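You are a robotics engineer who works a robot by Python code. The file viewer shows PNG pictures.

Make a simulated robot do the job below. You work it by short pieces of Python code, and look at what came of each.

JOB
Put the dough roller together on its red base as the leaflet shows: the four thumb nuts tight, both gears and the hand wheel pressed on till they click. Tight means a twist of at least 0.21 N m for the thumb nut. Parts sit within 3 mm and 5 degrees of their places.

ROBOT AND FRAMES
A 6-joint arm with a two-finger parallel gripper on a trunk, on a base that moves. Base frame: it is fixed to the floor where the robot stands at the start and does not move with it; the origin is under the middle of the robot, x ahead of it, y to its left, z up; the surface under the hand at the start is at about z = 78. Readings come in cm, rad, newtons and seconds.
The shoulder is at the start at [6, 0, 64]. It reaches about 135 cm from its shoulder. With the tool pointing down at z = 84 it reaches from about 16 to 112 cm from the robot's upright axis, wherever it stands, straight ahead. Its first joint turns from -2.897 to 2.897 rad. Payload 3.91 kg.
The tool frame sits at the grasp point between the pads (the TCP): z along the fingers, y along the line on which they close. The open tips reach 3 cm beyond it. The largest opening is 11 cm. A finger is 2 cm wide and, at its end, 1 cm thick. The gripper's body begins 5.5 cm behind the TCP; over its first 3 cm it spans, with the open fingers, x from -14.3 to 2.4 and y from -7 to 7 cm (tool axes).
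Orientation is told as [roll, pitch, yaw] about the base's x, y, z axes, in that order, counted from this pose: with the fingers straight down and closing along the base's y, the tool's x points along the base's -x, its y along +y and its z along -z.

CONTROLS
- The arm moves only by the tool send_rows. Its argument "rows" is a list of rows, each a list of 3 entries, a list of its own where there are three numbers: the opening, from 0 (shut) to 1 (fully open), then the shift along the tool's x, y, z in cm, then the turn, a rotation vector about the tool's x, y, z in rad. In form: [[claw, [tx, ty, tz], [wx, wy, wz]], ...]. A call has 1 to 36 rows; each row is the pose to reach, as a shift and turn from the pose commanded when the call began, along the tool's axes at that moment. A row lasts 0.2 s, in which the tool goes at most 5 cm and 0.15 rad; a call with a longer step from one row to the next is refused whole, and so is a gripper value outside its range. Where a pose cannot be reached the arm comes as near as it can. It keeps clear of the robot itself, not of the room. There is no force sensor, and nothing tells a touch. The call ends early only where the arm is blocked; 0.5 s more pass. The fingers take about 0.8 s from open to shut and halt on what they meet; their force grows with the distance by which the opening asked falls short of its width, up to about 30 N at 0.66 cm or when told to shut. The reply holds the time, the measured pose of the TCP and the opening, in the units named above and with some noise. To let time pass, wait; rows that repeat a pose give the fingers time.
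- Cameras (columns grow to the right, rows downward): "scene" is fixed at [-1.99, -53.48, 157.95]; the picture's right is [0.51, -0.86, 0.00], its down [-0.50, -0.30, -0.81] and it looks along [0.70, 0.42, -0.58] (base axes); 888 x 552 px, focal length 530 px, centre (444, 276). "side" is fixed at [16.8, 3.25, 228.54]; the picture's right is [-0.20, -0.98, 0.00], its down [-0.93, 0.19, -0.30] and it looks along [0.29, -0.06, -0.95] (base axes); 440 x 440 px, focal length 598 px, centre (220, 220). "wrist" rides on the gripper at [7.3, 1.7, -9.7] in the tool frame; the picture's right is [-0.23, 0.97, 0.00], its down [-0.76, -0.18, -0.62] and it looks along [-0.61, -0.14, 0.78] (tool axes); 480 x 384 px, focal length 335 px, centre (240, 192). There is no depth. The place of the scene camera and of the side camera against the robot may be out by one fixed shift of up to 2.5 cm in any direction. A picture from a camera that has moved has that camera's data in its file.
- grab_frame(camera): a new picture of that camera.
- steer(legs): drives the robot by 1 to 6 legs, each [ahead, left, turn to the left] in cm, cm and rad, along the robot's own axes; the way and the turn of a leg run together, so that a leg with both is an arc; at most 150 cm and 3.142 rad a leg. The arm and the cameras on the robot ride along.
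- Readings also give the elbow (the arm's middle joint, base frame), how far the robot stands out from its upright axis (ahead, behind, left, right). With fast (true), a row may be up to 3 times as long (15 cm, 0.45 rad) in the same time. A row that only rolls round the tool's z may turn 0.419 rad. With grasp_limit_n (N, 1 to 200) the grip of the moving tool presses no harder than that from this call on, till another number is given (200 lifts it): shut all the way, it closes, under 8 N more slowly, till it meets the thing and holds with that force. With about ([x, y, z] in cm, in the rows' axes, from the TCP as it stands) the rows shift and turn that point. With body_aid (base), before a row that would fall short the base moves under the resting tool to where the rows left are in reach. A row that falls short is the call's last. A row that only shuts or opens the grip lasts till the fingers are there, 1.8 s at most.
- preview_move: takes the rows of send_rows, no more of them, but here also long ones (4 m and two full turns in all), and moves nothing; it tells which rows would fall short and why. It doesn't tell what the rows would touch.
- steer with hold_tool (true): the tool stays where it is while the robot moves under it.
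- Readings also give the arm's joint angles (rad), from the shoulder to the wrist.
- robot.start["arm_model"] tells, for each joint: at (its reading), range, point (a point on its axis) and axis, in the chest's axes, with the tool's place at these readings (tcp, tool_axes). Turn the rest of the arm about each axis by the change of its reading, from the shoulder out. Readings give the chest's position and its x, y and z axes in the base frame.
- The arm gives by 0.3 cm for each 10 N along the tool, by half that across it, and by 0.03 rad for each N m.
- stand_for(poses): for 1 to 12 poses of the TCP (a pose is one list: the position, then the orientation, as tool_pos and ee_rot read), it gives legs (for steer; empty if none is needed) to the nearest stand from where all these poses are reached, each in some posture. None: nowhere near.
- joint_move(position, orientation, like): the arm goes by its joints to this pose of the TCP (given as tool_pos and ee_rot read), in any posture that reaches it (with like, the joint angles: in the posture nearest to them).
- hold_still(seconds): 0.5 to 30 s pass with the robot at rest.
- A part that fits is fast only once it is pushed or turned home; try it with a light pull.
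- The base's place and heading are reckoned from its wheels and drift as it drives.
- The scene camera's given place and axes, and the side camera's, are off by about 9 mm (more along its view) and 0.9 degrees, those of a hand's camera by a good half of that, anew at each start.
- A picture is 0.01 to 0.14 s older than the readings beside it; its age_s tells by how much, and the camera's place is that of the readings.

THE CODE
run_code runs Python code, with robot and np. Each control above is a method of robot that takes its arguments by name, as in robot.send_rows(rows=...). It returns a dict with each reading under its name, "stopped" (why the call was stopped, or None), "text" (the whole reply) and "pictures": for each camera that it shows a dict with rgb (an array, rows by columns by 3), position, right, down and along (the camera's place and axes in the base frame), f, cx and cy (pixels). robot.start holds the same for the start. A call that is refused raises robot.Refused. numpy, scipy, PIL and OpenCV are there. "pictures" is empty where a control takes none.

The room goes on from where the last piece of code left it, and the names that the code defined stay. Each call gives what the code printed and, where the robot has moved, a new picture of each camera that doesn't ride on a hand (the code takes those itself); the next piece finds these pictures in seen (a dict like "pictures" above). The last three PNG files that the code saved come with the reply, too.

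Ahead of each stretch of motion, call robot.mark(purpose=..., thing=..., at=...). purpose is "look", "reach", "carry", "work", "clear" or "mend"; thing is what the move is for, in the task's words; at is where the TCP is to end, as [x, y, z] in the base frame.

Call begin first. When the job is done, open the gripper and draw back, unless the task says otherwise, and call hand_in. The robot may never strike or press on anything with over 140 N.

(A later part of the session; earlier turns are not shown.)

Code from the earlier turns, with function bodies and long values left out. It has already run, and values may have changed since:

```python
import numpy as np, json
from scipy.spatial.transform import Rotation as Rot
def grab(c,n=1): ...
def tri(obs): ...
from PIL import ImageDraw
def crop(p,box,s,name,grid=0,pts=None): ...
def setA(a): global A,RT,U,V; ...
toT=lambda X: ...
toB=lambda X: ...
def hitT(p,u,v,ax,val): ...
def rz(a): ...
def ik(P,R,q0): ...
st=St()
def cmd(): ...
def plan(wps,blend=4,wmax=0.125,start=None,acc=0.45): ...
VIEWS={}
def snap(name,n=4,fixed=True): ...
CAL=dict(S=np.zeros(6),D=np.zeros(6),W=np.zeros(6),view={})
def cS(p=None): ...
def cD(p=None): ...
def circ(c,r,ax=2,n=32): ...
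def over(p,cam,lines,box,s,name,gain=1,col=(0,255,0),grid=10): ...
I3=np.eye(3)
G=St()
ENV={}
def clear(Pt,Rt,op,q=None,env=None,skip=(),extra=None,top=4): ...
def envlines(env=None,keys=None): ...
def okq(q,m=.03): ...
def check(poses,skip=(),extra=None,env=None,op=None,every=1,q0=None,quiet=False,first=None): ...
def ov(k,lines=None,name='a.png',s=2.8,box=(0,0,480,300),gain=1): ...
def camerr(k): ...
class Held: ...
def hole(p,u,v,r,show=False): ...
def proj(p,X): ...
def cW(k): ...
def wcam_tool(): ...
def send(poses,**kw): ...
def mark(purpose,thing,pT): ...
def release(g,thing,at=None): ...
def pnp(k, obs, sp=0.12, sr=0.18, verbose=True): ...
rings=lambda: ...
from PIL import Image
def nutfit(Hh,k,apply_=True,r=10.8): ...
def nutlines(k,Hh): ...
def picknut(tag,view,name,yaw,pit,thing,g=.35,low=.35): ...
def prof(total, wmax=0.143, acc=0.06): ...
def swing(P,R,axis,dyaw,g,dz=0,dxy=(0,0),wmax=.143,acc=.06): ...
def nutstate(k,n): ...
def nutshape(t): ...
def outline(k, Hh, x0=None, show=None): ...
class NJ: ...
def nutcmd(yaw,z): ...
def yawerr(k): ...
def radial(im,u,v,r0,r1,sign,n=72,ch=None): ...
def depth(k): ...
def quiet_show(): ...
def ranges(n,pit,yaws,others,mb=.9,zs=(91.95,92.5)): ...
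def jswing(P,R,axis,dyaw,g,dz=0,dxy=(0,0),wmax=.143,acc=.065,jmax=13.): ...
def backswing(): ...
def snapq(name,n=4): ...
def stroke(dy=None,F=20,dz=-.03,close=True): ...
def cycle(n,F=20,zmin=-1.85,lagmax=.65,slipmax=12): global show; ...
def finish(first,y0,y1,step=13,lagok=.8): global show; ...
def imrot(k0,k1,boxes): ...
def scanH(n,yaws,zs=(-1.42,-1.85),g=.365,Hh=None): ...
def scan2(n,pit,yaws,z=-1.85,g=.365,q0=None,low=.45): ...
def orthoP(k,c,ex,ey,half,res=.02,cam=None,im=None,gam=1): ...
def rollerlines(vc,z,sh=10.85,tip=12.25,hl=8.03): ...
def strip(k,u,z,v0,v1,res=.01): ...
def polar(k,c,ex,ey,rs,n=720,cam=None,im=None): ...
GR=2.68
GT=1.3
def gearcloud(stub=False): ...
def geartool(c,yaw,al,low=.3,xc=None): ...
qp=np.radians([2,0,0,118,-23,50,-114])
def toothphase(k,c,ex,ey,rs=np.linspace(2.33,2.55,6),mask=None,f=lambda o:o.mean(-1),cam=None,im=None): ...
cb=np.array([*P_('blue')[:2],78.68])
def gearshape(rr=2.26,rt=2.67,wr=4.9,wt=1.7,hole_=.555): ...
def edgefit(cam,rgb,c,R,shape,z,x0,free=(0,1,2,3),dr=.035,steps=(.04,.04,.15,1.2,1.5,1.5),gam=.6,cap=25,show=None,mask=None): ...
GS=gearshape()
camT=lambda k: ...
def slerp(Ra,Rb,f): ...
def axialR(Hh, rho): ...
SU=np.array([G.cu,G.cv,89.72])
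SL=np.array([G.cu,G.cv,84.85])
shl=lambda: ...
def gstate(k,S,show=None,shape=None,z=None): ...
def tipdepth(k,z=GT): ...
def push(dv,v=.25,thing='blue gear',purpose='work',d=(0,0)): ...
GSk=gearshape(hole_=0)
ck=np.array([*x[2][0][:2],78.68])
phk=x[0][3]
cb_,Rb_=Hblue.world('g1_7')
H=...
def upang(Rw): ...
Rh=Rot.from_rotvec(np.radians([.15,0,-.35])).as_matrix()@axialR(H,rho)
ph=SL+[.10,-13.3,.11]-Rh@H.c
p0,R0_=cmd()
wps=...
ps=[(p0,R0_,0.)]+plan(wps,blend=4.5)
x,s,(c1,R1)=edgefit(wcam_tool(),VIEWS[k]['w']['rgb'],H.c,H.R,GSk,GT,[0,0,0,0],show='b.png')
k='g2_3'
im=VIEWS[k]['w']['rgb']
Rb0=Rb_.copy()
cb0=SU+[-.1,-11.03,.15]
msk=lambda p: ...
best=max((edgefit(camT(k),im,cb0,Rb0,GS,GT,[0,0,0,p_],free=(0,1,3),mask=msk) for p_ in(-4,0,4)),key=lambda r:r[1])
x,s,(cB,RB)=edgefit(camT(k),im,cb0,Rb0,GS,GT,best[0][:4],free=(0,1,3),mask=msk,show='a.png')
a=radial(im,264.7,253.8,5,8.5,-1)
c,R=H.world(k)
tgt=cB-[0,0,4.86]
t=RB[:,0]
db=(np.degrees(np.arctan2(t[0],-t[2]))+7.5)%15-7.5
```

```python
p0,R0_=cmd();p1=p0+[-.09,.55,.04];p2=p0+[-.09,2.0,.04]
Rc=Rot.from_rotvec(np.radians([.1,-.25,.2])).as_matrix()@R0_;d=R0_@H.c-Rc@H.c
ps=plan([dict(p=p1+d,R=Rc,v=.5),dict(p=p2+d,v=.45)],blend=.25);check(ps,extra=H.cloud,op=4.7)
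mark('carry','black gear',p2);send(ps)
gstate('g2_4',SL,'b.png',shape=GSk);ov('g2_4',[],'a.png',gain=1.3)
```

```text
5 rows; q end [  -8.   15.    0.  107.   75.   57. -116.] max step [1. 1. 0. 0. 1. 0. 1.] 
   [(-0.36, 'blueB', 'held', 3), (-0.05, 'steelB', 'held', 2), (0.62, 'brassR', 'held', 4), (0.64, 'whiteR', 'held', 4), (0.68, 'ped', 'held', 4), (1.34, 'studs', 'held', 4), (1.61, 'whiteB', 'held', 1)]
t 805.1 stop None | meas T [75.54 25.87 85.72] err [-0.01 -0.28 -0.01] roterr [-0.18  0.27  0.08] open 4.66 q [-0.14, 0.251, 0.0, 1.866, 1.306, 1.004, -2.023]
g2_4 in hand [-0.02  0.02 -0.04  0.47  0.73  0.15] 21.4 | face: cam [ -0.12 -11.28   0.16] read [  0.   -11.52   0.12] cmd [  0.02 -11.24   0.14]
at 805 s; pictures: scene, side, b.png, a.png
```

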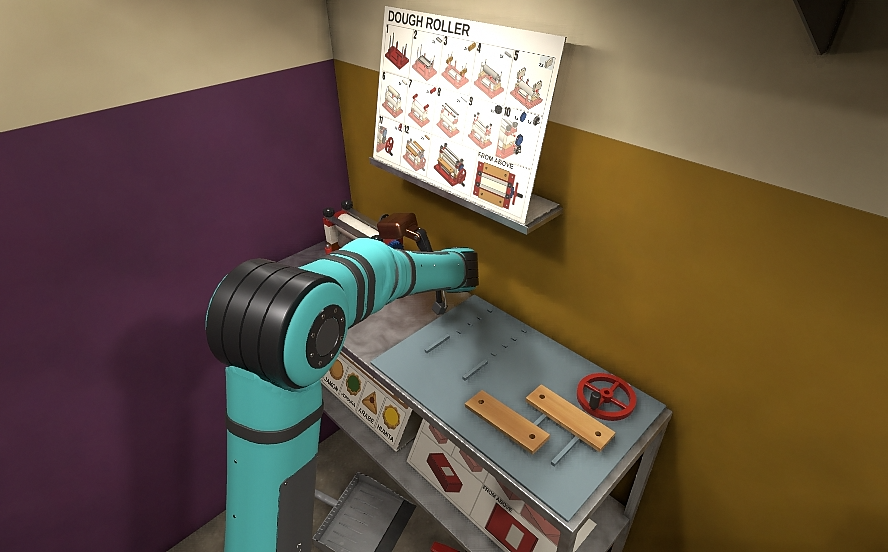

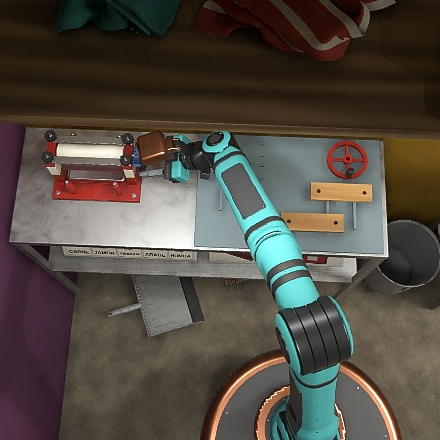

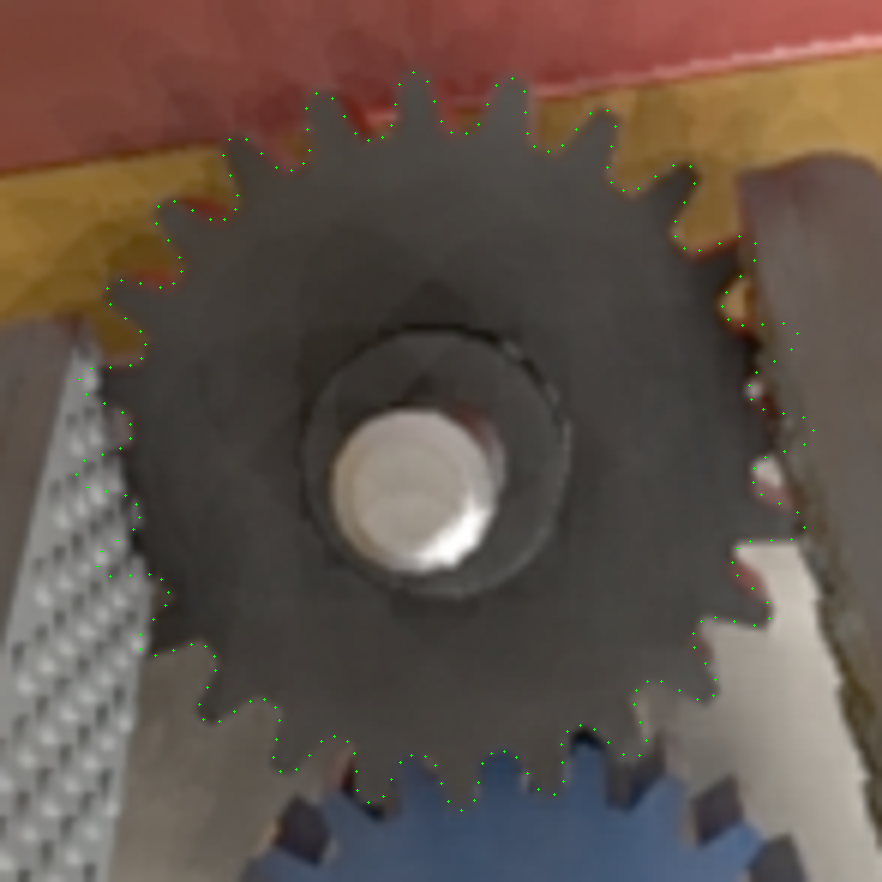

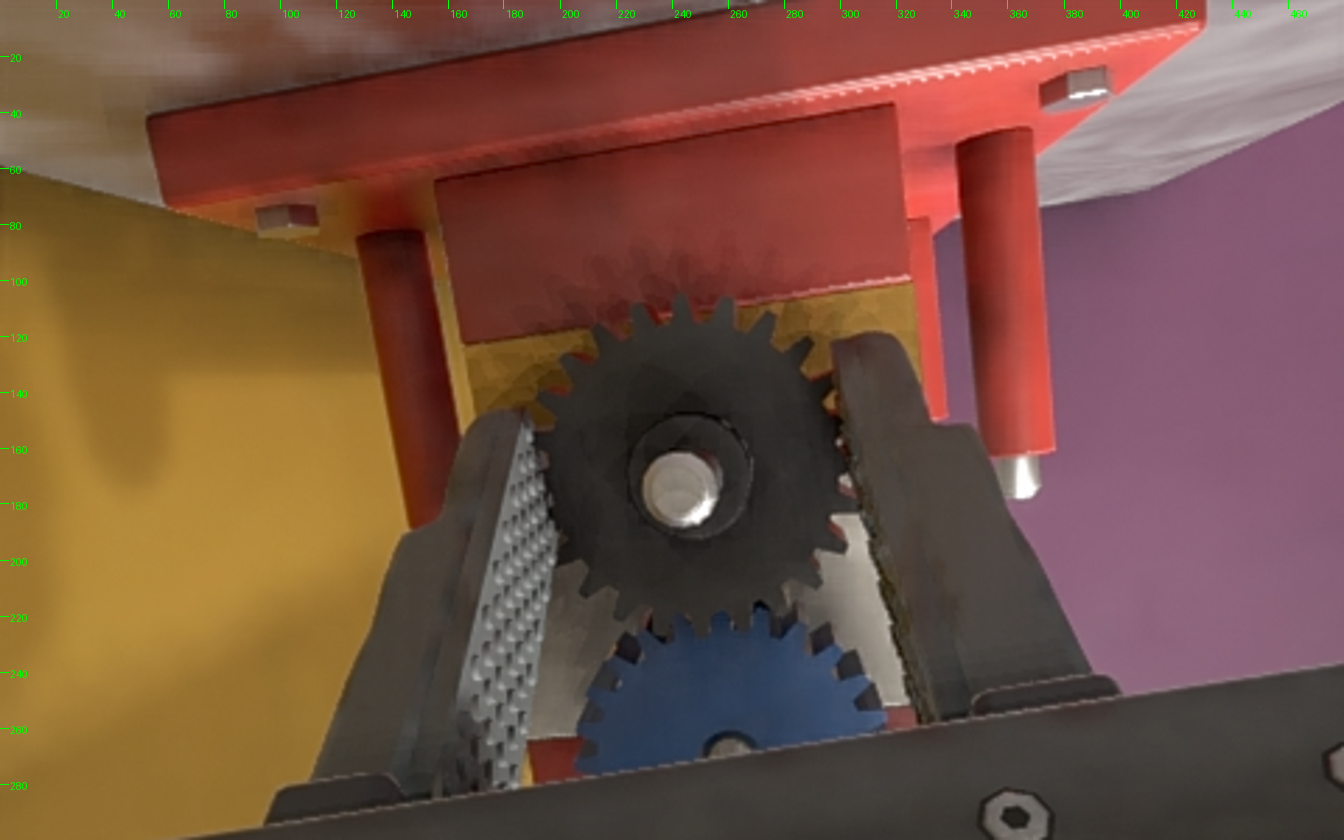

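```python
push(1.6,v=.27,thing='black gear');gstate('g2_5',SL,'b.png',shape=GSk);ov('g2_5',[],'a.png',gain=1.3)
```

```text
t 806.6 stop None | meas T [75.62 26.71 85.64] err [ 0.07 -1.04 -0.09] roterr [-0.3   0.29 -0.27] open 4.66 q [-0.155, 0.257, 0.0, 1.859, 1.307, 0.99, -2.014]
g2_5 in hand [-0.01  0.01  0.01  0.2   0.4   0.05] 21.4 | face: cam [ -0.05 -10.54   0.05] read [  0.1  -10.68   0.03] cmd [ 0.02 -9.64  0.14]
at 807 s; pictures: scene, side, b.png, a.png
```

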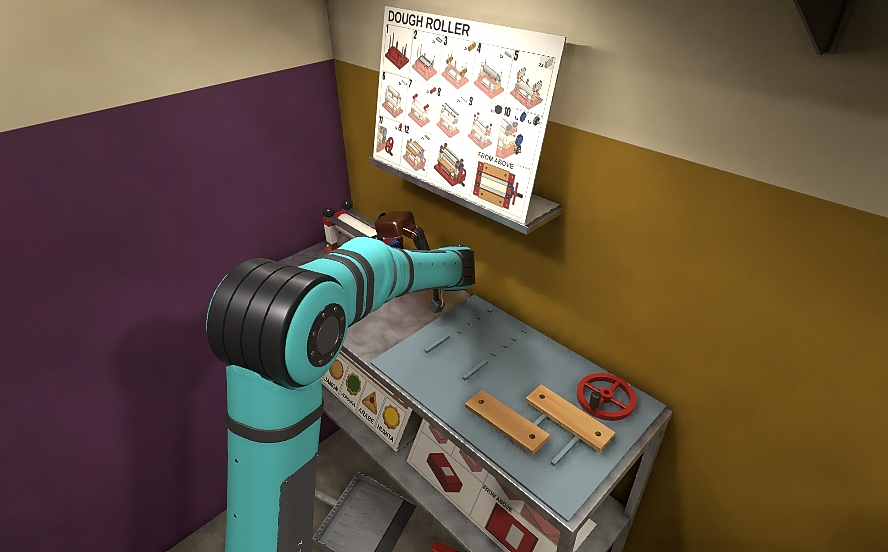

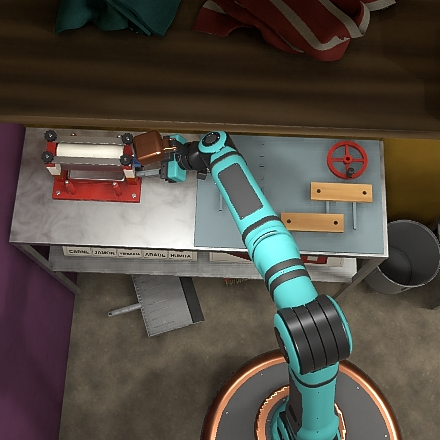

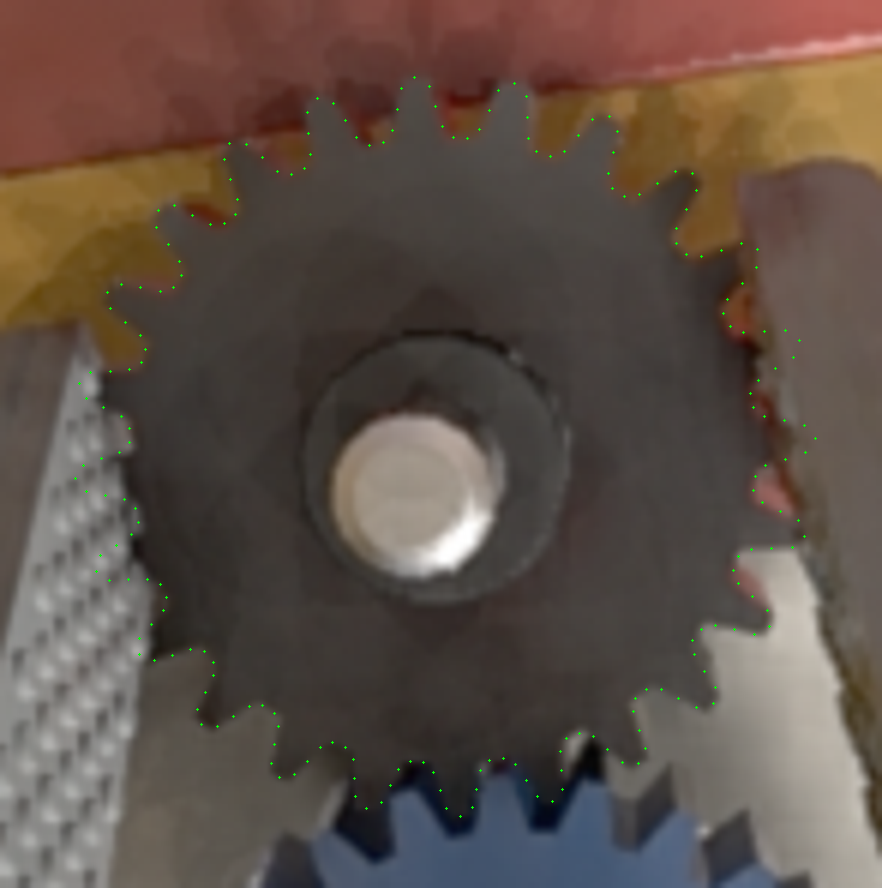

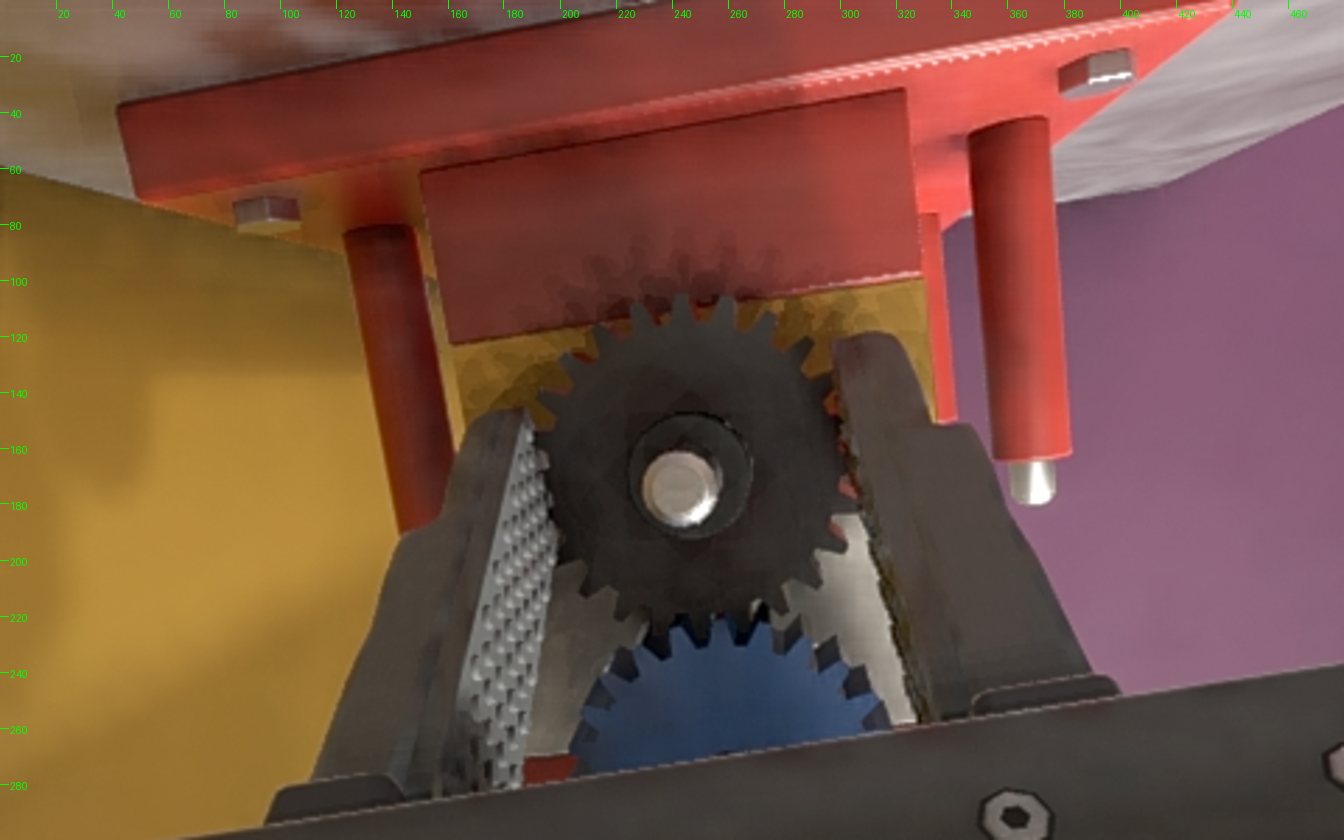

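```python
push(-1.6,v=.45,thing='black gear');gstate('g2_6',SL,'b.png',shape=GSk)
```

```text
t 807.8 stop None | meas T [75.58 26.3  85.74] err [0.03 0.15 0.01] roterr [-0.18  0.27 -0.09] open 4.66 q [-0.145, 0.253, 0.0, 1.866, 1.311, 0.995, -2.023]
g2_6 in hand [-0.01  0.   -0.03  0.16  0.17  0.44] 21.8 | face: cam [ -0.   -10.83   0.12] read [  0.05 -11.09   0.14] cmd [  0.02 -11.24   0.14]
at 808 s; pictures: scene, side, b.png
```

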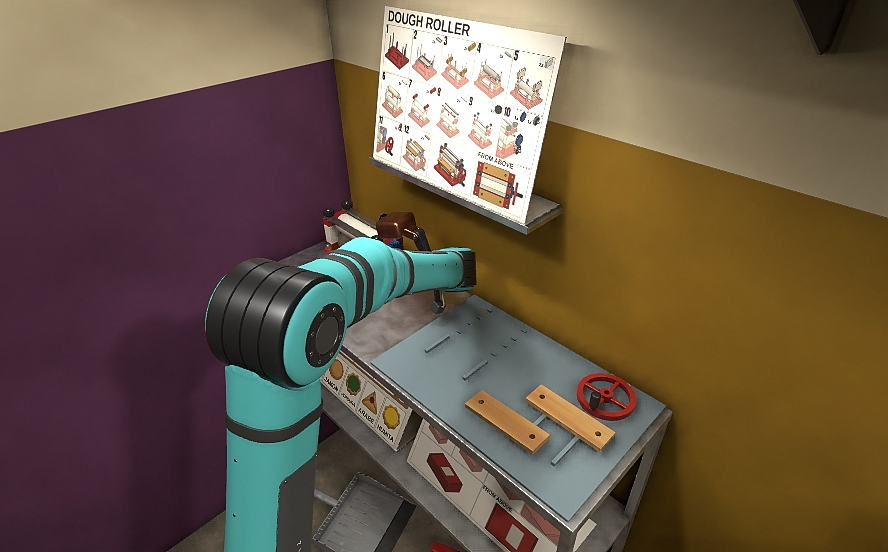

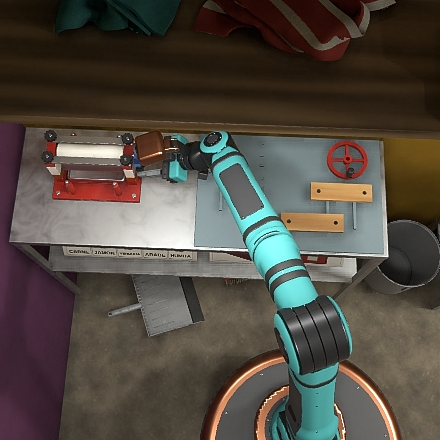

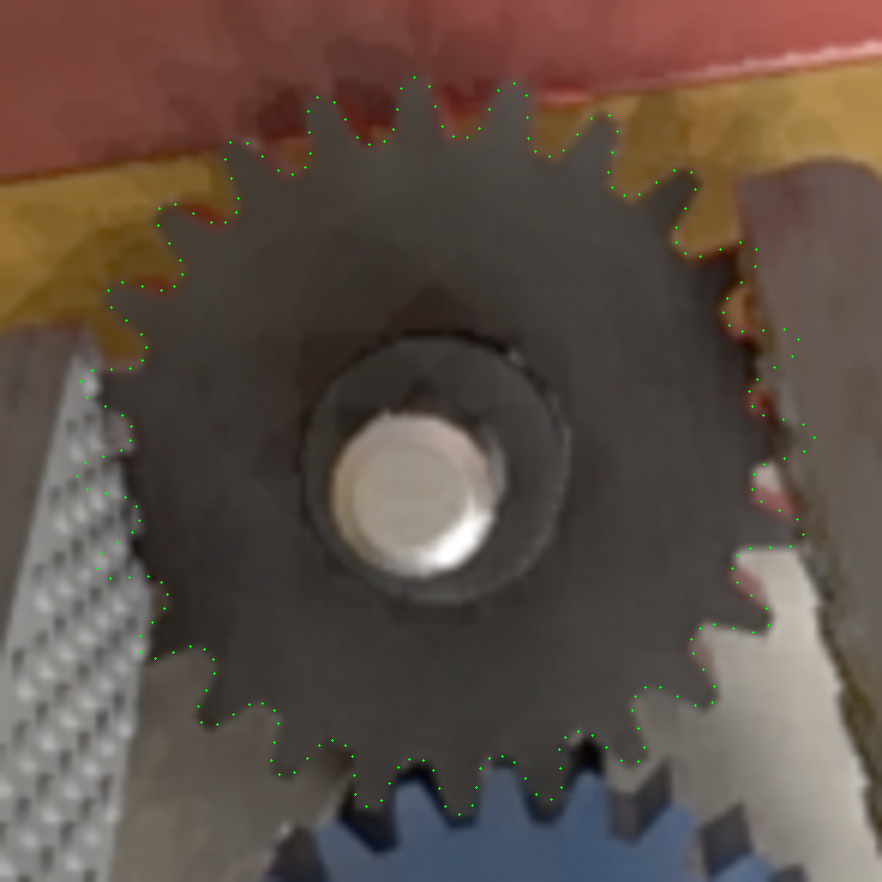

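```python
Hblack=H
# register g2_1 and g1_1 on the gears as they lay
for k,c0,ph_,shape in(('g2_1',ck,phk,GSk),('g1_1',cb,4.62,GS)):
    CAL['view'][k]=np.zeros(6)
    x,s,(c,R)=edgefit(camT(k),VIEWS[k]['w']['rgb'],c0,I3,shape,GT,[-.1,0,0,ph_]);print(k,x.round(2),s)
    obs={tuple(c0+[0,0,1.39]+np.array(d)):proj(cW(k),toB(c+[0,0,GT]+np.array(d))) for d in([2,0,0],[-2,0,0],[0,2,0],[0,-2,0])};pnp(k,obs,sp=.15)
cw=np.array([80.97,-25.56,78.68])
def wheellines(c=cw,R=I3,rt=1.0,ht=1.52,st_=.85,ri=4.3,ro=5.45,rh=1.17):
    L=[circ((0,0,z),r) for z,r in((0,ro),(rt,ro),(rt,ri),(0,ri),(ht,rh),(0,rh),(ht,.555))]+[circ((-4.85,0,z),.75) for z in(rt,4.7)]
    for a in(0,90,180,270):
        for y in(-.4,.4): L.append(np.array([[rh,y,st_],[ri,y,st_]])@rz(a).T)
    return [toB(c+l@R.T) for l in L]
A=ov('g2_0',wheellines(),'a.png',gain=1.4,box=(330,0,480,220),s=4.5);B=ov('g1_0',wheellines(),'a.png',gain=1.4,box=(280,0,480,110),s=4.5);C=ov('g1_1',wheellines(),'a.png',gain=1.4,box=(280,0,480,110),s=4.5)
out=Image.new('RGB',(1575,990));out.paste(A,(0,0));out.paste(B,(675,0));out.paste(C,(675,495));out.save('a.png')
sc=grab('scene',24);over(sc,cS(sc),wheellines(),(570,365,645,425),16,'b.png',1.2,grid=10);crop(sc,(570,365,645,425),16,'c.png')
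```

```text
g2_1 [-0.13  0.06 -0.04  4.7   0.    0.  ] 21.9
pnp [-0.02 -0.11 -0.11  0.04 -0.01 -0.  ] res [-0.1 -0.1  0.1  0.1 -0.1  0.   0.1 -0.1]
g1_1 [-0.09  0.06 -0.06  4.48  0.    0.  ] 22.4
pnp [-0.   -0.05 -0.13  0.02 -0.   -0.  ] res [-0.1 -0.1  0.1  0.1 -0.1  0.1  0.1 -0.1]
at 808 s; pictures: a.png, b.png, c.png
```

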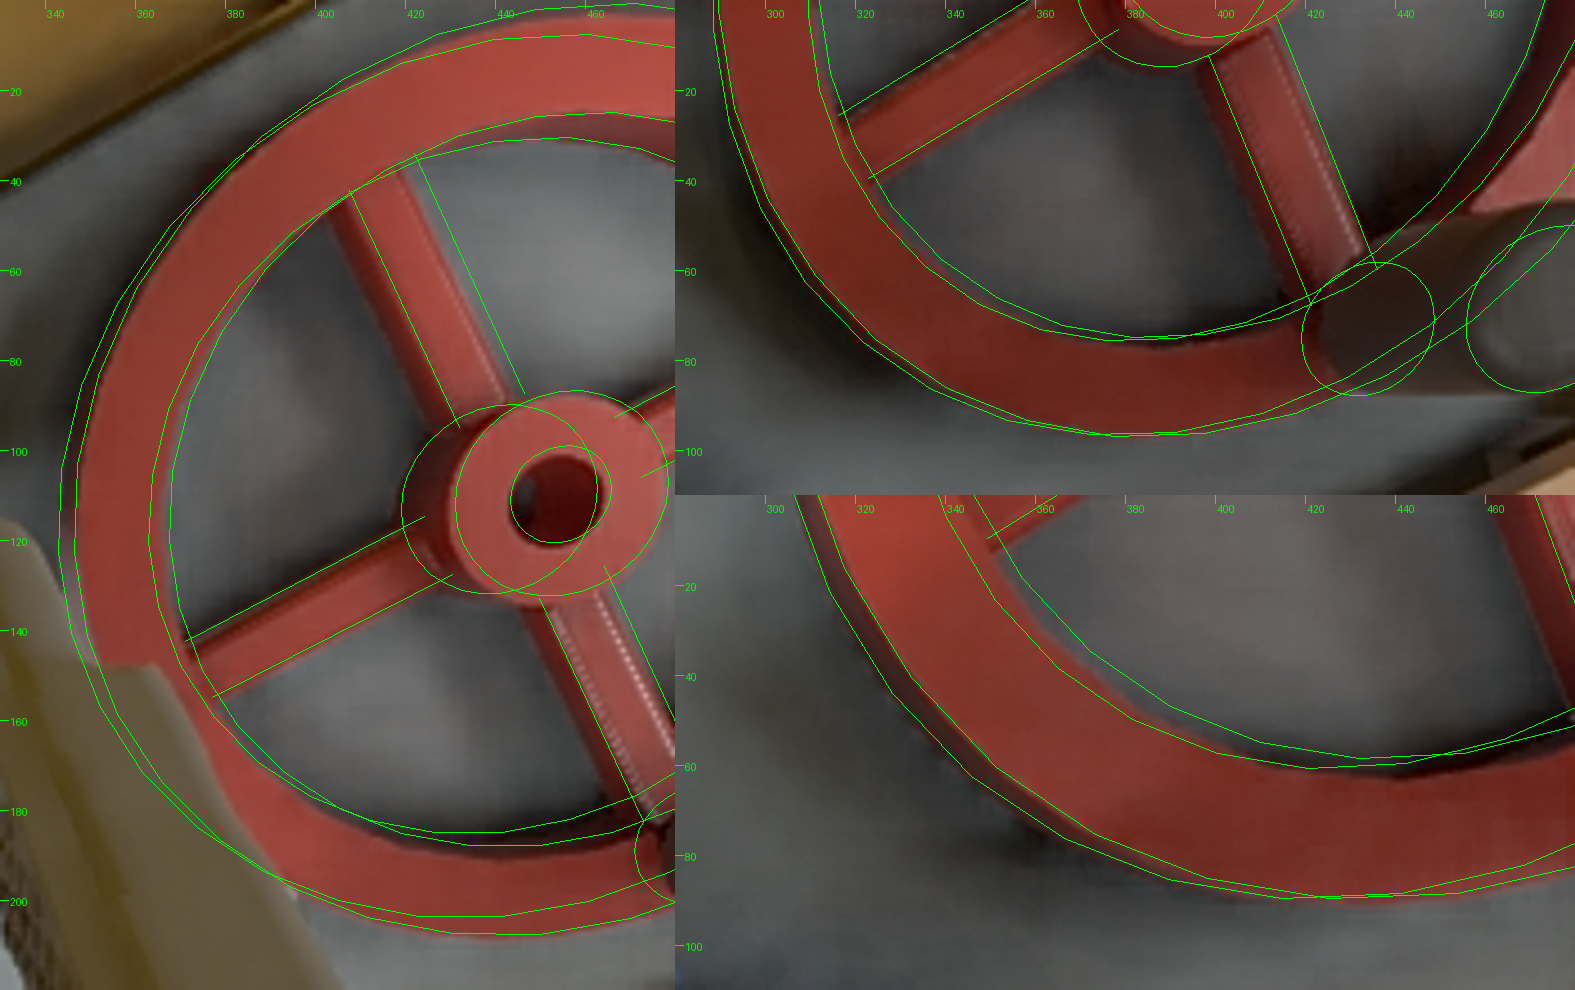

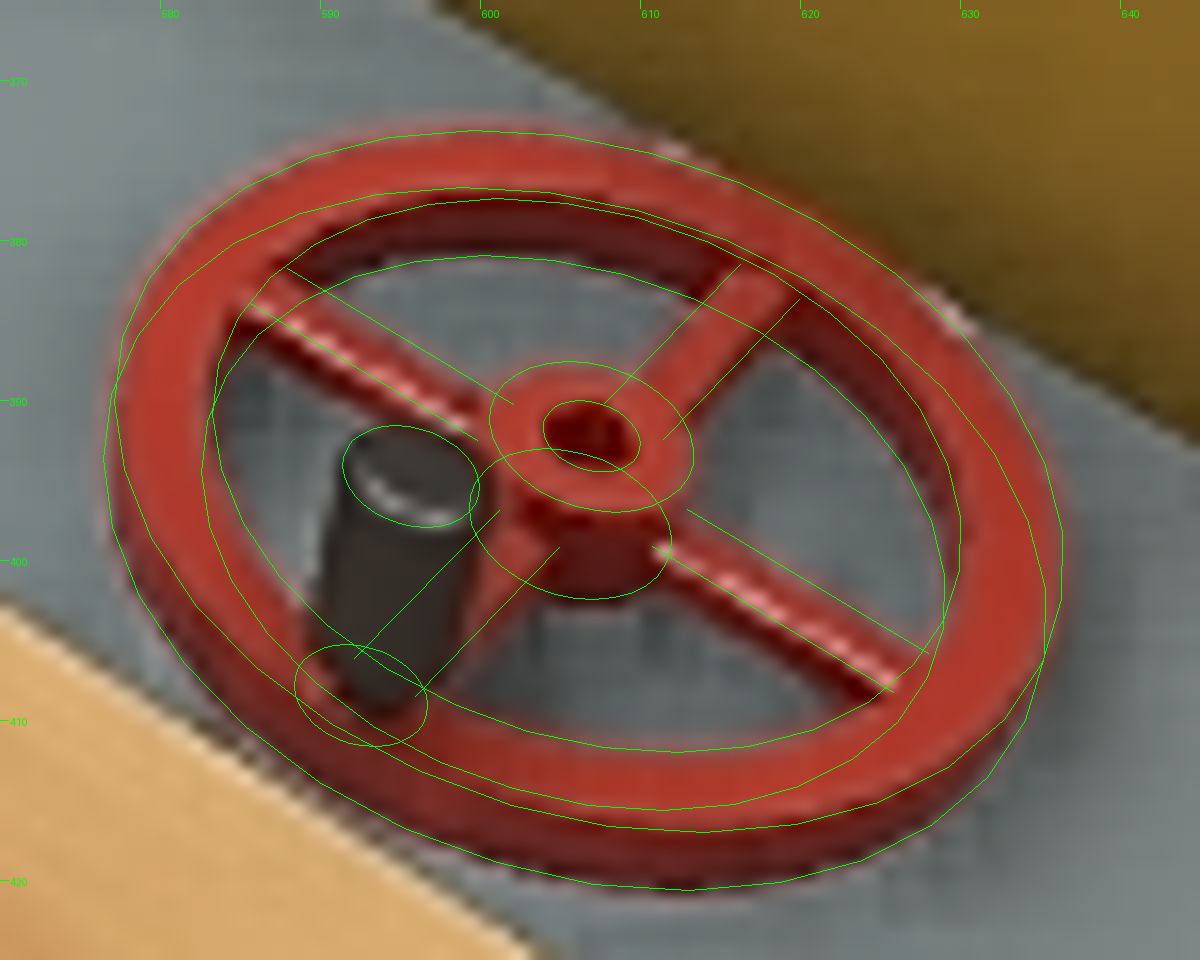

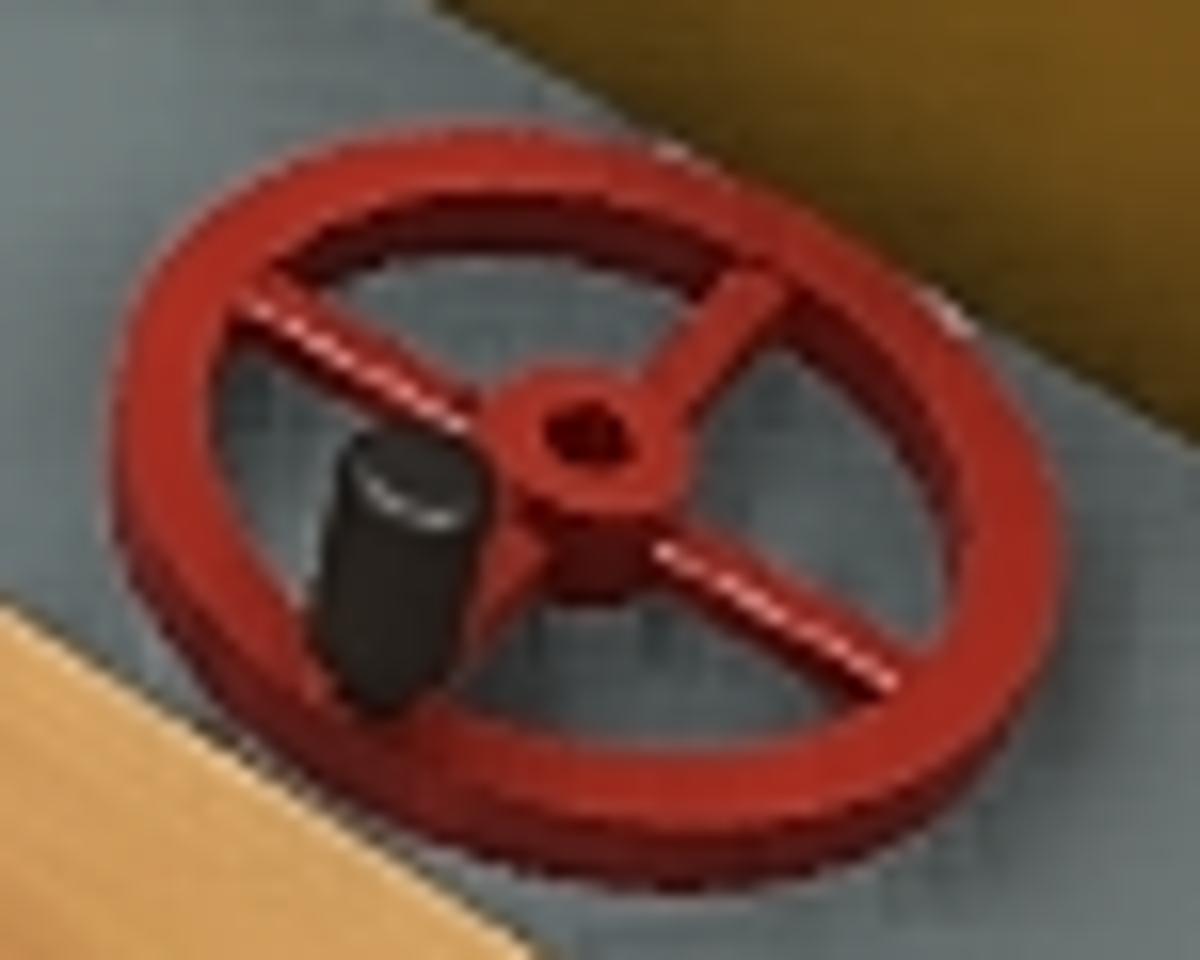

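```python
u,v,r,e=hole(VIEWS['g2_0']['w'],1271/2.8,311/2.8,10);print(u,v,r,e)
us,vs,rs,e=hole(sc,606.9,392.3,2.6);print(us,vs,rs,e)
ds=grab('side',24);pd=proj(cD(ds),toB(cw+[0,0,1.5]));ud,vd,rd,e=hole(ds,pd[0],pd[1],2.2);print(pd,ud,vd,rd)
X=tri([(cW('g2_0'),u,v),(cS(sc),us,vs),(cD(ds),ud,vd)]);print(toT(X[0]).round(2),X[1:])
hubtop=toT(X[0])
o=orthoP('g2_0',hubtop,[0,-1,0],[-1,0,0],6,.01,gam=.7);m=Image.fromarray(o.astype(np.uint8));d=ImageDraw.Draw(m)
for r in(.555,1.2): d.ellipse([600-r*100,600-r*100,600+r*100,600+r*100],outline=(0,255,0))
for x in range(100,1200,100): d.line([(x,590),(x,610)],fill=(0,255,0));d.line([(590,x),(610,x)],fill=(0,255,0))
m.save('a.png');print('camera rel',(toT(cW('g2_0')['position'])-hubtop).round(2))
for row in(250,350,430,780,880):
    p=o[row-15:row+15,480:700].mean(0);g=np.gradient(p[:,0]),np.gradient(p[:,1]);gg=np.hypot(*g);print(row,[(round((i+480-600)/100,2),round(float(g[0][i]),1),round(float(g[1][i]),1)) for i in range(1,219) if gg[i]>=gg[i-1] and gg[i]>gg[i+1] and gg[i]>1.3])
```

```text
453.68205888290936 111.50726058027803 10.402701889350144 0.04485811717856583
606.731772118969 392.33387207299864 2.400634595525679 0.0771714270519746
[347.95796138 158.54450679] 347.92942259077967 158.7965173949925 1.9600932588714421
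[ 80.91 -25.53  80.18] ([array([ 0.6, -0.3]), array([-0.08,  0.08]), array([-0.08, -0.06])],)
camera rel [ 3.87  8.53 19.26]
250 [(-1.0, 2.4, -0.4), (-0.95, 0.9, -2.9), (-0.7, 4.3, 4.3), (-0.61, 2.1, 1.2), (-0.54, 1.7, 1.2), (-0.16, 1.0, 1.8), (-0.11, -4.1, -3.2), (-0.05, -1.1, 5.8), (0.01, -5.0, 0.6)]
350 [(-0.93, 0.5, -3.1), (-0.87, 1.8, -0.1), (-0.75, 2.4, 0.6), (-0.68, 5.2, 5.5), (-0.58, 1.7, 0.7), (-0.52, 1.8, 1.4), (-0.14, 2.3, 3.8), (-0.08, -5.3, -4.2), (-0.03, -0.7, 5.8), (0.02, -5.6, 0.1)]
430 [(-0.98, 2.4, 0.2), (-0.92, 0.2, -3.1), (-0.85, 1.4, 0.4), (-0.75, 2.0, 0.4), (-0.65, 4.6, 5.4), (-0.5, 1.4, 0.9), (-0.13, 3.4, 5.0), (-0.07, -7.0, -6.4), (0.0, -1.7, 4.0), (0.04, -4.5, 0.1)]
780 [(-0.94, 2.1, 0.2), (-0.87, -0.6, -4.1), (-0.8, 1.8, 0.0), (-0.74, 1.2, -0.7), (-0.62, 7.4, 9.2), (-0.5, -2.1, -4.3), (-0.45, 1.7, 1.3), (-0.09, 7.1, 9.4), (-0.02, -10.3, -11.2), (0.04, -0.7, 3.8), (0.09, -4.8, -0.8), (0.65, -9.4, -9.3)]
880 [(-0.86, -1.3, -4.2), (-0.78, 2.0, 0.5), (-0.71, 1.4, -0.7), (-0.61, 7.3, 8.7), (-0.53, 2.3, 1.6), (-0.48, -1.4, -3.4), (-0.43, 1.3, 0.6), (-0.07, 7.4, 10.2), (0.0, -9.8, -10.8), (0.07, -8.0, -5.0), (0.26, -5.2, -4.9)]
at 808 s; pictures: a.png
```

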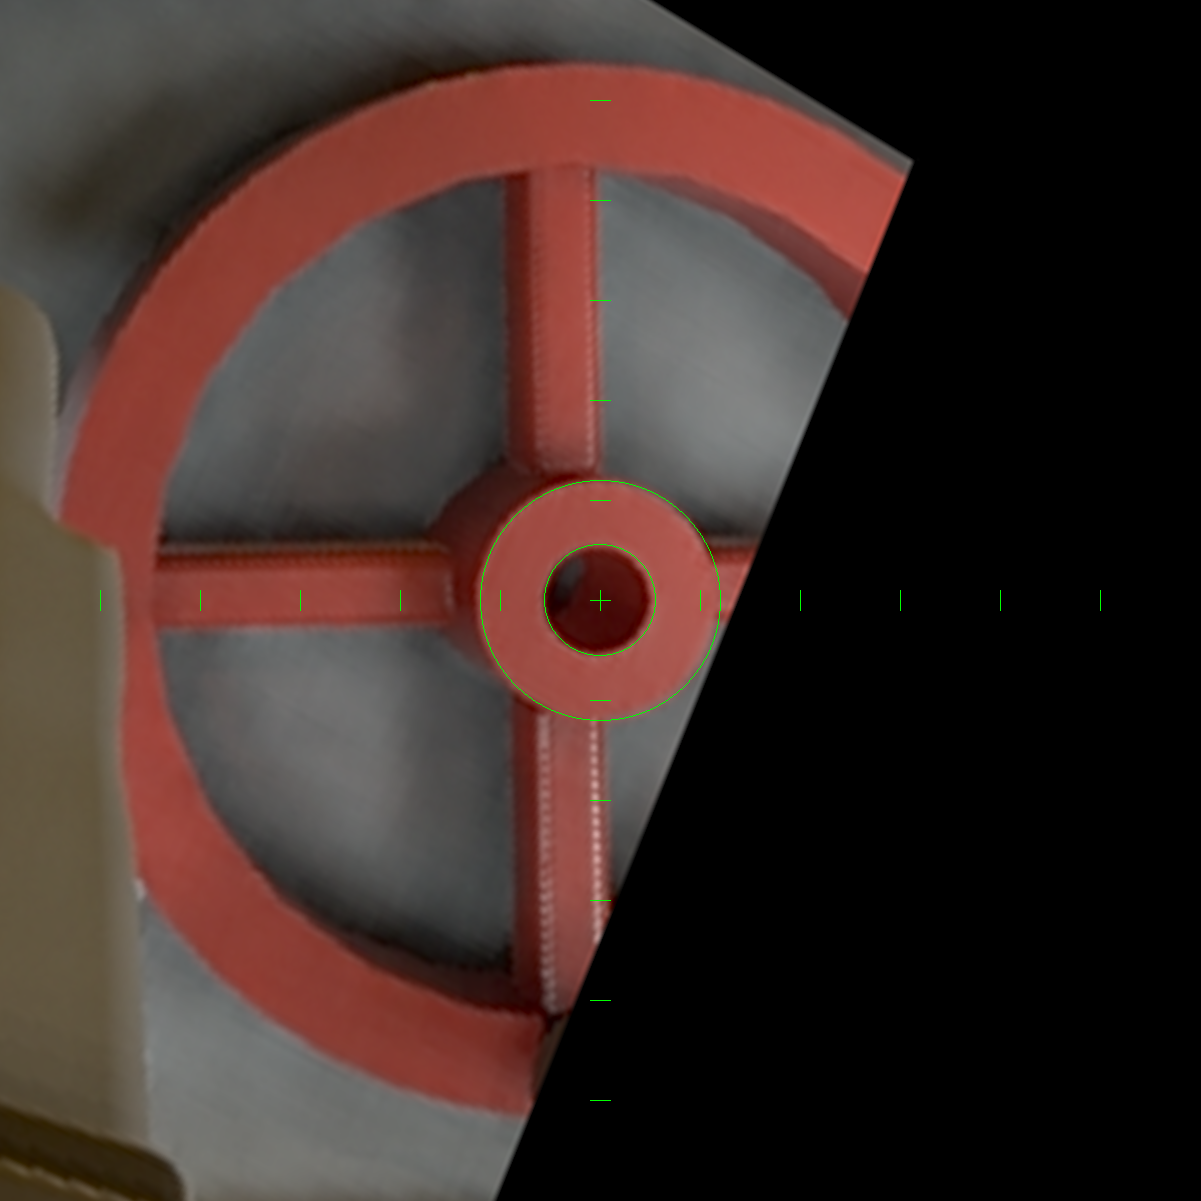

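```python
cw=np.array([80.91,-25.53,78.68]);WH=1.5;Rw0=rz(.9)
def wheelprims(c,R):
    P=[('c',c+R@[0,0,WH/2],np.array([1.18,WH/2]),R),('c',c+R@[-4.85,0,2.85],np.array([.8,1.87]),R)]
    P+=[('b',c+R@[0,0,.45],np.array([4.4,.35,.3]),R),('b',c+R@[0,0,.45],np.array([.35,4.4,.3]),R)]
    for a in range(0,360,15): P.append(('b',c+R@rz(a)@[4.89,0,.5],np.array([.53,.72,.5]),R@rz(a)))
    return P
def wheelcloud():
    X=[circ((0,0,z),r,n=64) for z,r in((0,5.42),(1,5.42),(0,4.36),(0,1.18),(0,.7))]+[circ((-4.85,0,z),.8,n=16) for z in(2,3.3,4.7)];return np.concatenate(X)
ENV['wheel']=wheelprims(cw,Rw0);Ry=ENV['steelB'][0][3]
ENV['blackB']=[('c',SL+[0,-11.03-.65,.14],np.array([2.42,.65]),Ry),('c',SL+[0,-11.03-1.5,.14],np.array([.9,.2]),Ry),('c',SL+[0,-11.03-2.5,.14],np.array([.45,.87]),Ry)]
ENV['blueB']=[('c',SU+[0,-11.03-.65,.14],np.array([2.42,.65]),Ry)]
ENV['cleats']=[('b',np.array([81,5.,78.85]),np.array([5.5,1.,.2]),I3),('b',np.array([81,-4.2,78.85]),np.array([5.5,1.,.2]),I3)]
print(hitT(cW('g2_0'),243/2.8,634/2.8,2,79).round(2),[hitT(cW('g1_0'),a/2.8,b/2.8,2,79).round(2) for a,b in((70,372),(165,503),(238,608))],[hitT(cW('wr_0'),a/2.8,(b-728)/2.8,2,79).round(2) for a,b in((483,992),(572,966),(553,1288),(640,1283))])
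for al in(25,28,30):
    pg,Rg=geartool(cw+[0,0,.75],90.9,al,low=.08,xc=-.28);q,e=ik(toB(pg),RT@Rg,qp);print(al,okq(q),np.degrees(q).round(),clear(pg,Rg,3.3,q,skip=('table',),top=5))
    Hw=Held((pg,Rg),cw,Rw0,wheelcloud())
    for rho in(0,35,45):
        Rt=axialR(Hw,rho);p=SL+[0,-12.35,.14]-Rt@Hw.c;q,e=ik(toB(p),RT@Rt,st.q);h=-(Rt@Hw.R)[:,0]
        print('   ',rho,okq(q),np.degrees(q).round(),'handle',np.degrees(np.arctan2(-h[0],h[2])).round(1),clear(p,Rt,2.4,q,extra=Hw.cloud,skip=('wheel','blackB'),top=5))
```

```text
[85.18 -2.8  79.  ] [array([85.14, -2.68, 79.  ]), array([81.59, -2.7 , 79.  ]), array([78.6 , -2.65, 79.  ])] [array([84.91, -2.66, 79.  ]), array([81.41, -2.67, 79.  ]), array([84.99,  7.22, 79.  ]), array([81.49,  7.27, 79.  ])]
25 True [ 12.  14.   0. 102. -27.  67. -79.] [(0.08, 'wheel', 'tip'), (0.83, 'mat', 'tip'), (1.2, 'wall', 'body'), (3.31, 'rails', 'tip'), (4.38, 'board2', 'fing')]
    0 True [  -6.   15.    0.  107.   77.   61. -115.] handle 90.0 [(0.02, 'blueB', 'held'), (0.05, 'whiteB', 'held'), (0.07, 'steelB', 'held'), (0.76, 'plate', 'held'), (1.57, 'table', 'held')]
    35 True [  -8.   12.    0.  114.   93.   50. -158.] handle 125.0 [(0.02, 'blueB', 'held'), (0.05, 'whiteB', 'held'), (0.07, 'steelB', 'held'), (0.77, 'plate', 'held'), (1.57, 'table', 'held')]
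    45 False [  -8.   12.    0.  116.  100.   48. -173.] handle 135.0 [(0.02, 'blueB', 'held'), (0.05, 'whiteB', 'held'), (0.07, 'steelB', 'held'), (0.76, 'plate', 'held'), (1.57, 'table', 'held')]
28 True [ 12.  14.   0. 102. -31.  67. -77.] [(0.08, 'wheel', 'tip'), (0.83, 'mat', 'tip'), (1.21, 'wall', 'body'), (3.32, 'rails', 'tip'), (4.35, 'board2', 'fing')]
    0 True [  -7.   15.    0.  107.   74.   60. -112.] handle 90.0 [(0.02, 'blueB', 'held'), (0.05, 'whiteB', 'held'), (0.07, 'steelB', 'held'), (0.76, 'plate', 'held'), (1.57, 'table', 'held')]
    35 True [  -9.   11.    0.  114.   91.   46. -156.] handle 125.0 [(0.02, 'blueB', 'held'), (0.05, 'whiteB', 'held'), (0.07, 'steelB', 'held'), (0.77, 'plate', 'held'), (1.57, 'table', 'held')]
    45 False [  -9.   11.    0.  116.  100.   45. -172.] handle 135.0 [(0.02, 'blueB', 'held'), (0.05, 'whiteB', 'held'), (0.07, 'steelB', 'held'), (0.76, 'plate', 'held'), (1.57, 'table', 'held')]
30 True [ 11.  14.   0. 102. -33.  68. -75.] [(0.08, 'wheel', 'tip'), (0.83, 'mat', 'tip'), (1.22, 'wall', 'body'), (3.33, 'rails', 'tip'), (4.24, 'board2', 'copper')]
    0 True [  -7.   15.    0.  106.   71.   59. -110.] handle 90.0 [(0.02, 'blueB', 'held'), (0.05, 'whiteB', 'held'), (0.07, 'steelB', 'held'), (0.76, 'plate', 'held'), (1.57, 'table', 'held')]
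    35 True [  -9.   11.    0.  114.   90.   44. -155.] handle 125.0 [(0.02, 'blueB', 'held'), (0.05, 'whiteB', 'held'), (0.07, 'steelB', 'held'), (0.77, 'plate', 'held'), (1.57, 'table', 'held')]
    45 False [ -10.   10.    0.  116.   99.   42. -171.] handle 135.0 [(0.02, 'blueB', 'held'), (0.05, 'whiteB', 'held'), (0.07, 'steelB', 'held'), (0.76, 'plate', 'held'), (1.57, 'table', 'held')]
at 808 s; pictures: none, as the robot has not moved
```

```python
ENV['cleats']=[('b',np.array([81,7.25,78.85]),np.array([5.,.7,.2]),I3),('b',np.array([81,-2.7,78.85]),np.array([5.,.7,.2]),I3)]
pg,Rg=geartool(cw+[0,0,.75],90.9,28,low=.08,xc=-.28);Hw=Held((pg,Rg),cw,Rw0,wheelcloud())
for rho in(-20,-10,30,40):
    Rt=axialR(Hw,rho);p=SL+[0,-12.75,.14]-Rt@Hw.c;q,e=ik(toB(p),RT@Rt,st.q);print('   ',rho,okq(q),np.degrees(q).round(),clear(p,Rt,3.3,q,skip=('wheel','blackB'),top=6))
p0,R0_=cmd()
wps=[dict(p=p0+[0,-3.5,.2],R=R0_,g=.535,v=2.5),dict(p=p0+[-1.5,-12,2.2],R=slerp(R0_,Rg,.08),g=.48),dict(p=[75,-10,88.5],R=slerp(R0_,Rg,.6),g=.35),dict(p=pg+[-.5,3,7.2],R=Rg,g=.3),dict(p=pg+[0,0,5.2],v=2.2)]
ps=plan(wps,blend=4,start=(p0,R0_,.535));check(ps,first=(p0,R0_,.535))
```

```text
-20 True [ -6.  18.   0. 103.  71.  70. -93.] [(1.76, 'steelB', 'tip'), (2.25, 'blueB', 'tip'), (2.97, 'brassR', 'tip'), (2.99, 'whiteR', 'tip'), (3.42, 'wall', 'wrist'), (3.48, 'trails', 'cam')]
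    -10 True [  -6.   16.    0.  105.   72.   65. -102.] [(1.78, 'steelB', 'tip'), (2.5, 'blueB', 'tip'), (2.97, 'brassR', 'tip'), (2.99, 'whiteR', 'tip'), (3.37, 'trails', 'cam'), (3.68, 'studs', 'tip')]
    30 True [  -8.   11.    0.  113.   88.   48. -149.] [(1.7, 'steelB', 'tip'), (1.97, 'blueB', 'tip'), (2.49, 'trails', 'cam'), (2.58, 'mat', 'cam'), (2.97, 'brassR', 'tip'), (2.99, 'whiteR', 'tip')]
    40 True [  -9.   11.    0.  115.   95.   46. -164.] [(1.64, 'blueB', 'tip'), (1.68, 'steelB', 'tip'), (2.32, 'mat', 'cam'), (2.75, 'trails', 'cam'), (2.95, 'cleats', 'cam'), (2.97, 'brassR', 'tip')]
18 rows; q end [ 12.  12.   0.  98. -30.  72. -80.] max step [3. 2. 0. 1. 9. 1. 4.] 
   [(0.16, 'shelf', 'wrist', 8), (0.54, 'blackB', 'tip', 0), (1.21, 'wall', 'body', 17), (1.39, 'leaflet', 'wrist', 14), (1.82, 'whiteR', 'tip', 0), (1.85, 'brassR', 'tip', 0), (1.93, 'wheel', 'tip', 17), (2.49, 'steelB', 'tip', 0), (2.52, 'studs', 'tip', 0)]
at 808 s; pictures: none, as the robot has not moved
```

```python
print([(p[1].round(1),p[2].round(1)) for p in ENV['leaflet']])
wps=[dict(p=p0+[0,-3.5,.2],R=R0_,g=.535,v=2.5),dict(p=p0+[-3,-12,1.5],R=slerp(R0_,Rg,.08),g=.48),dict(p=[70,-8,87.5],R=slerp(R0_,Rg,.5),g=.35),dict(p=[74.5,-22,89.3],R=slerp(R0_,Rg,.93),g=.3),dict(p=pg+[-1,0,6.3],R=Rg,g=.3),dict(p=pg+[0,0,5.2],v=2.2)]
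ps=plan(wps,blend=4,start=(p0,R0_,.535));check(ps,first=(p0,R0_,.535));print(np.array([p for p,R,g in ps]).round(1)[-7:])
```

```text
[(array([ 81.4,  15.6, 125.3]), array([ 0.6, 21.4, 15.3]))]
18 rows; q end [ 12.  12.   0.  98. -30.  72. -80.] max step [2. 3. 0. 3. 9. 1. 4.] 
   [(0.54, 'blackB', 'tip', 0), (1.21, 'wall', 'body', 17), (1.84, 'whiteR', 'tip', 0), (1.88, 'brassR', 'tip', 0), (1.93, 'wheel', 'tip', 17), (2.5, 'steelB', 'tip', 0), (2.54, 'studs', 'tip', 0), (2.63, 'blueB', 'tip', 0), (2.93, 'shelf', 'wrist', 6)]
[[ 71.9 -13.8  88.2]
 [ 72.7 -16.3  88.6]
 [ 73.5 -18.9  88.9]
 [ 74.7 -21.4  89.2]
 [ 77.9 -23.7  89.1]
 [ 80.2 -24.7  88.4]
 [ 80.9 -24.7  87.8]]
at 808 s; pictures: none, as the robot has not moved
```

```python
release(.535,'black gear',p0+[0,-3.5,0]);snapq('g2_7');mark('reach','hand wheel',pg);send(ps)
k='wh_0';snap(k,6);camerr(k)
ov(k,wheellines(cw,Rw0,rt=1.0,ht=1.5,st_=.75,ri=4.36,ro=5.42,rh=1.2),'a.png',gain=1.3)
crop(VIEWS[k]['s'],(300,190,430,310),8,'b.png')
```

```text
t 808.5 stop None | meas T [75.43 26.05 85.79] err [-0.12 -0.1   0.06] roterr [-0.24  0.24 -0.03] open 5.86 q [-0.141, 0.251, 0.0, 1.868, 1.307, 1.002, -2.023]
t 813.5 stop None | meas T [ 80.89 -25.    87.78] err [-0.01 -0.28 -0.05] roterr [0.15 0.26 0.25] open 3.38 q [0.206, 0.208, 0.0, 1.719, -0.515, 1.258, -1.4]
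wh_0 cam-cmd [ 0.16 -0.12 -0.03] [0.06 0.31 0.54]
at 814 s; pictures: scene, side, a.png, b.png
```

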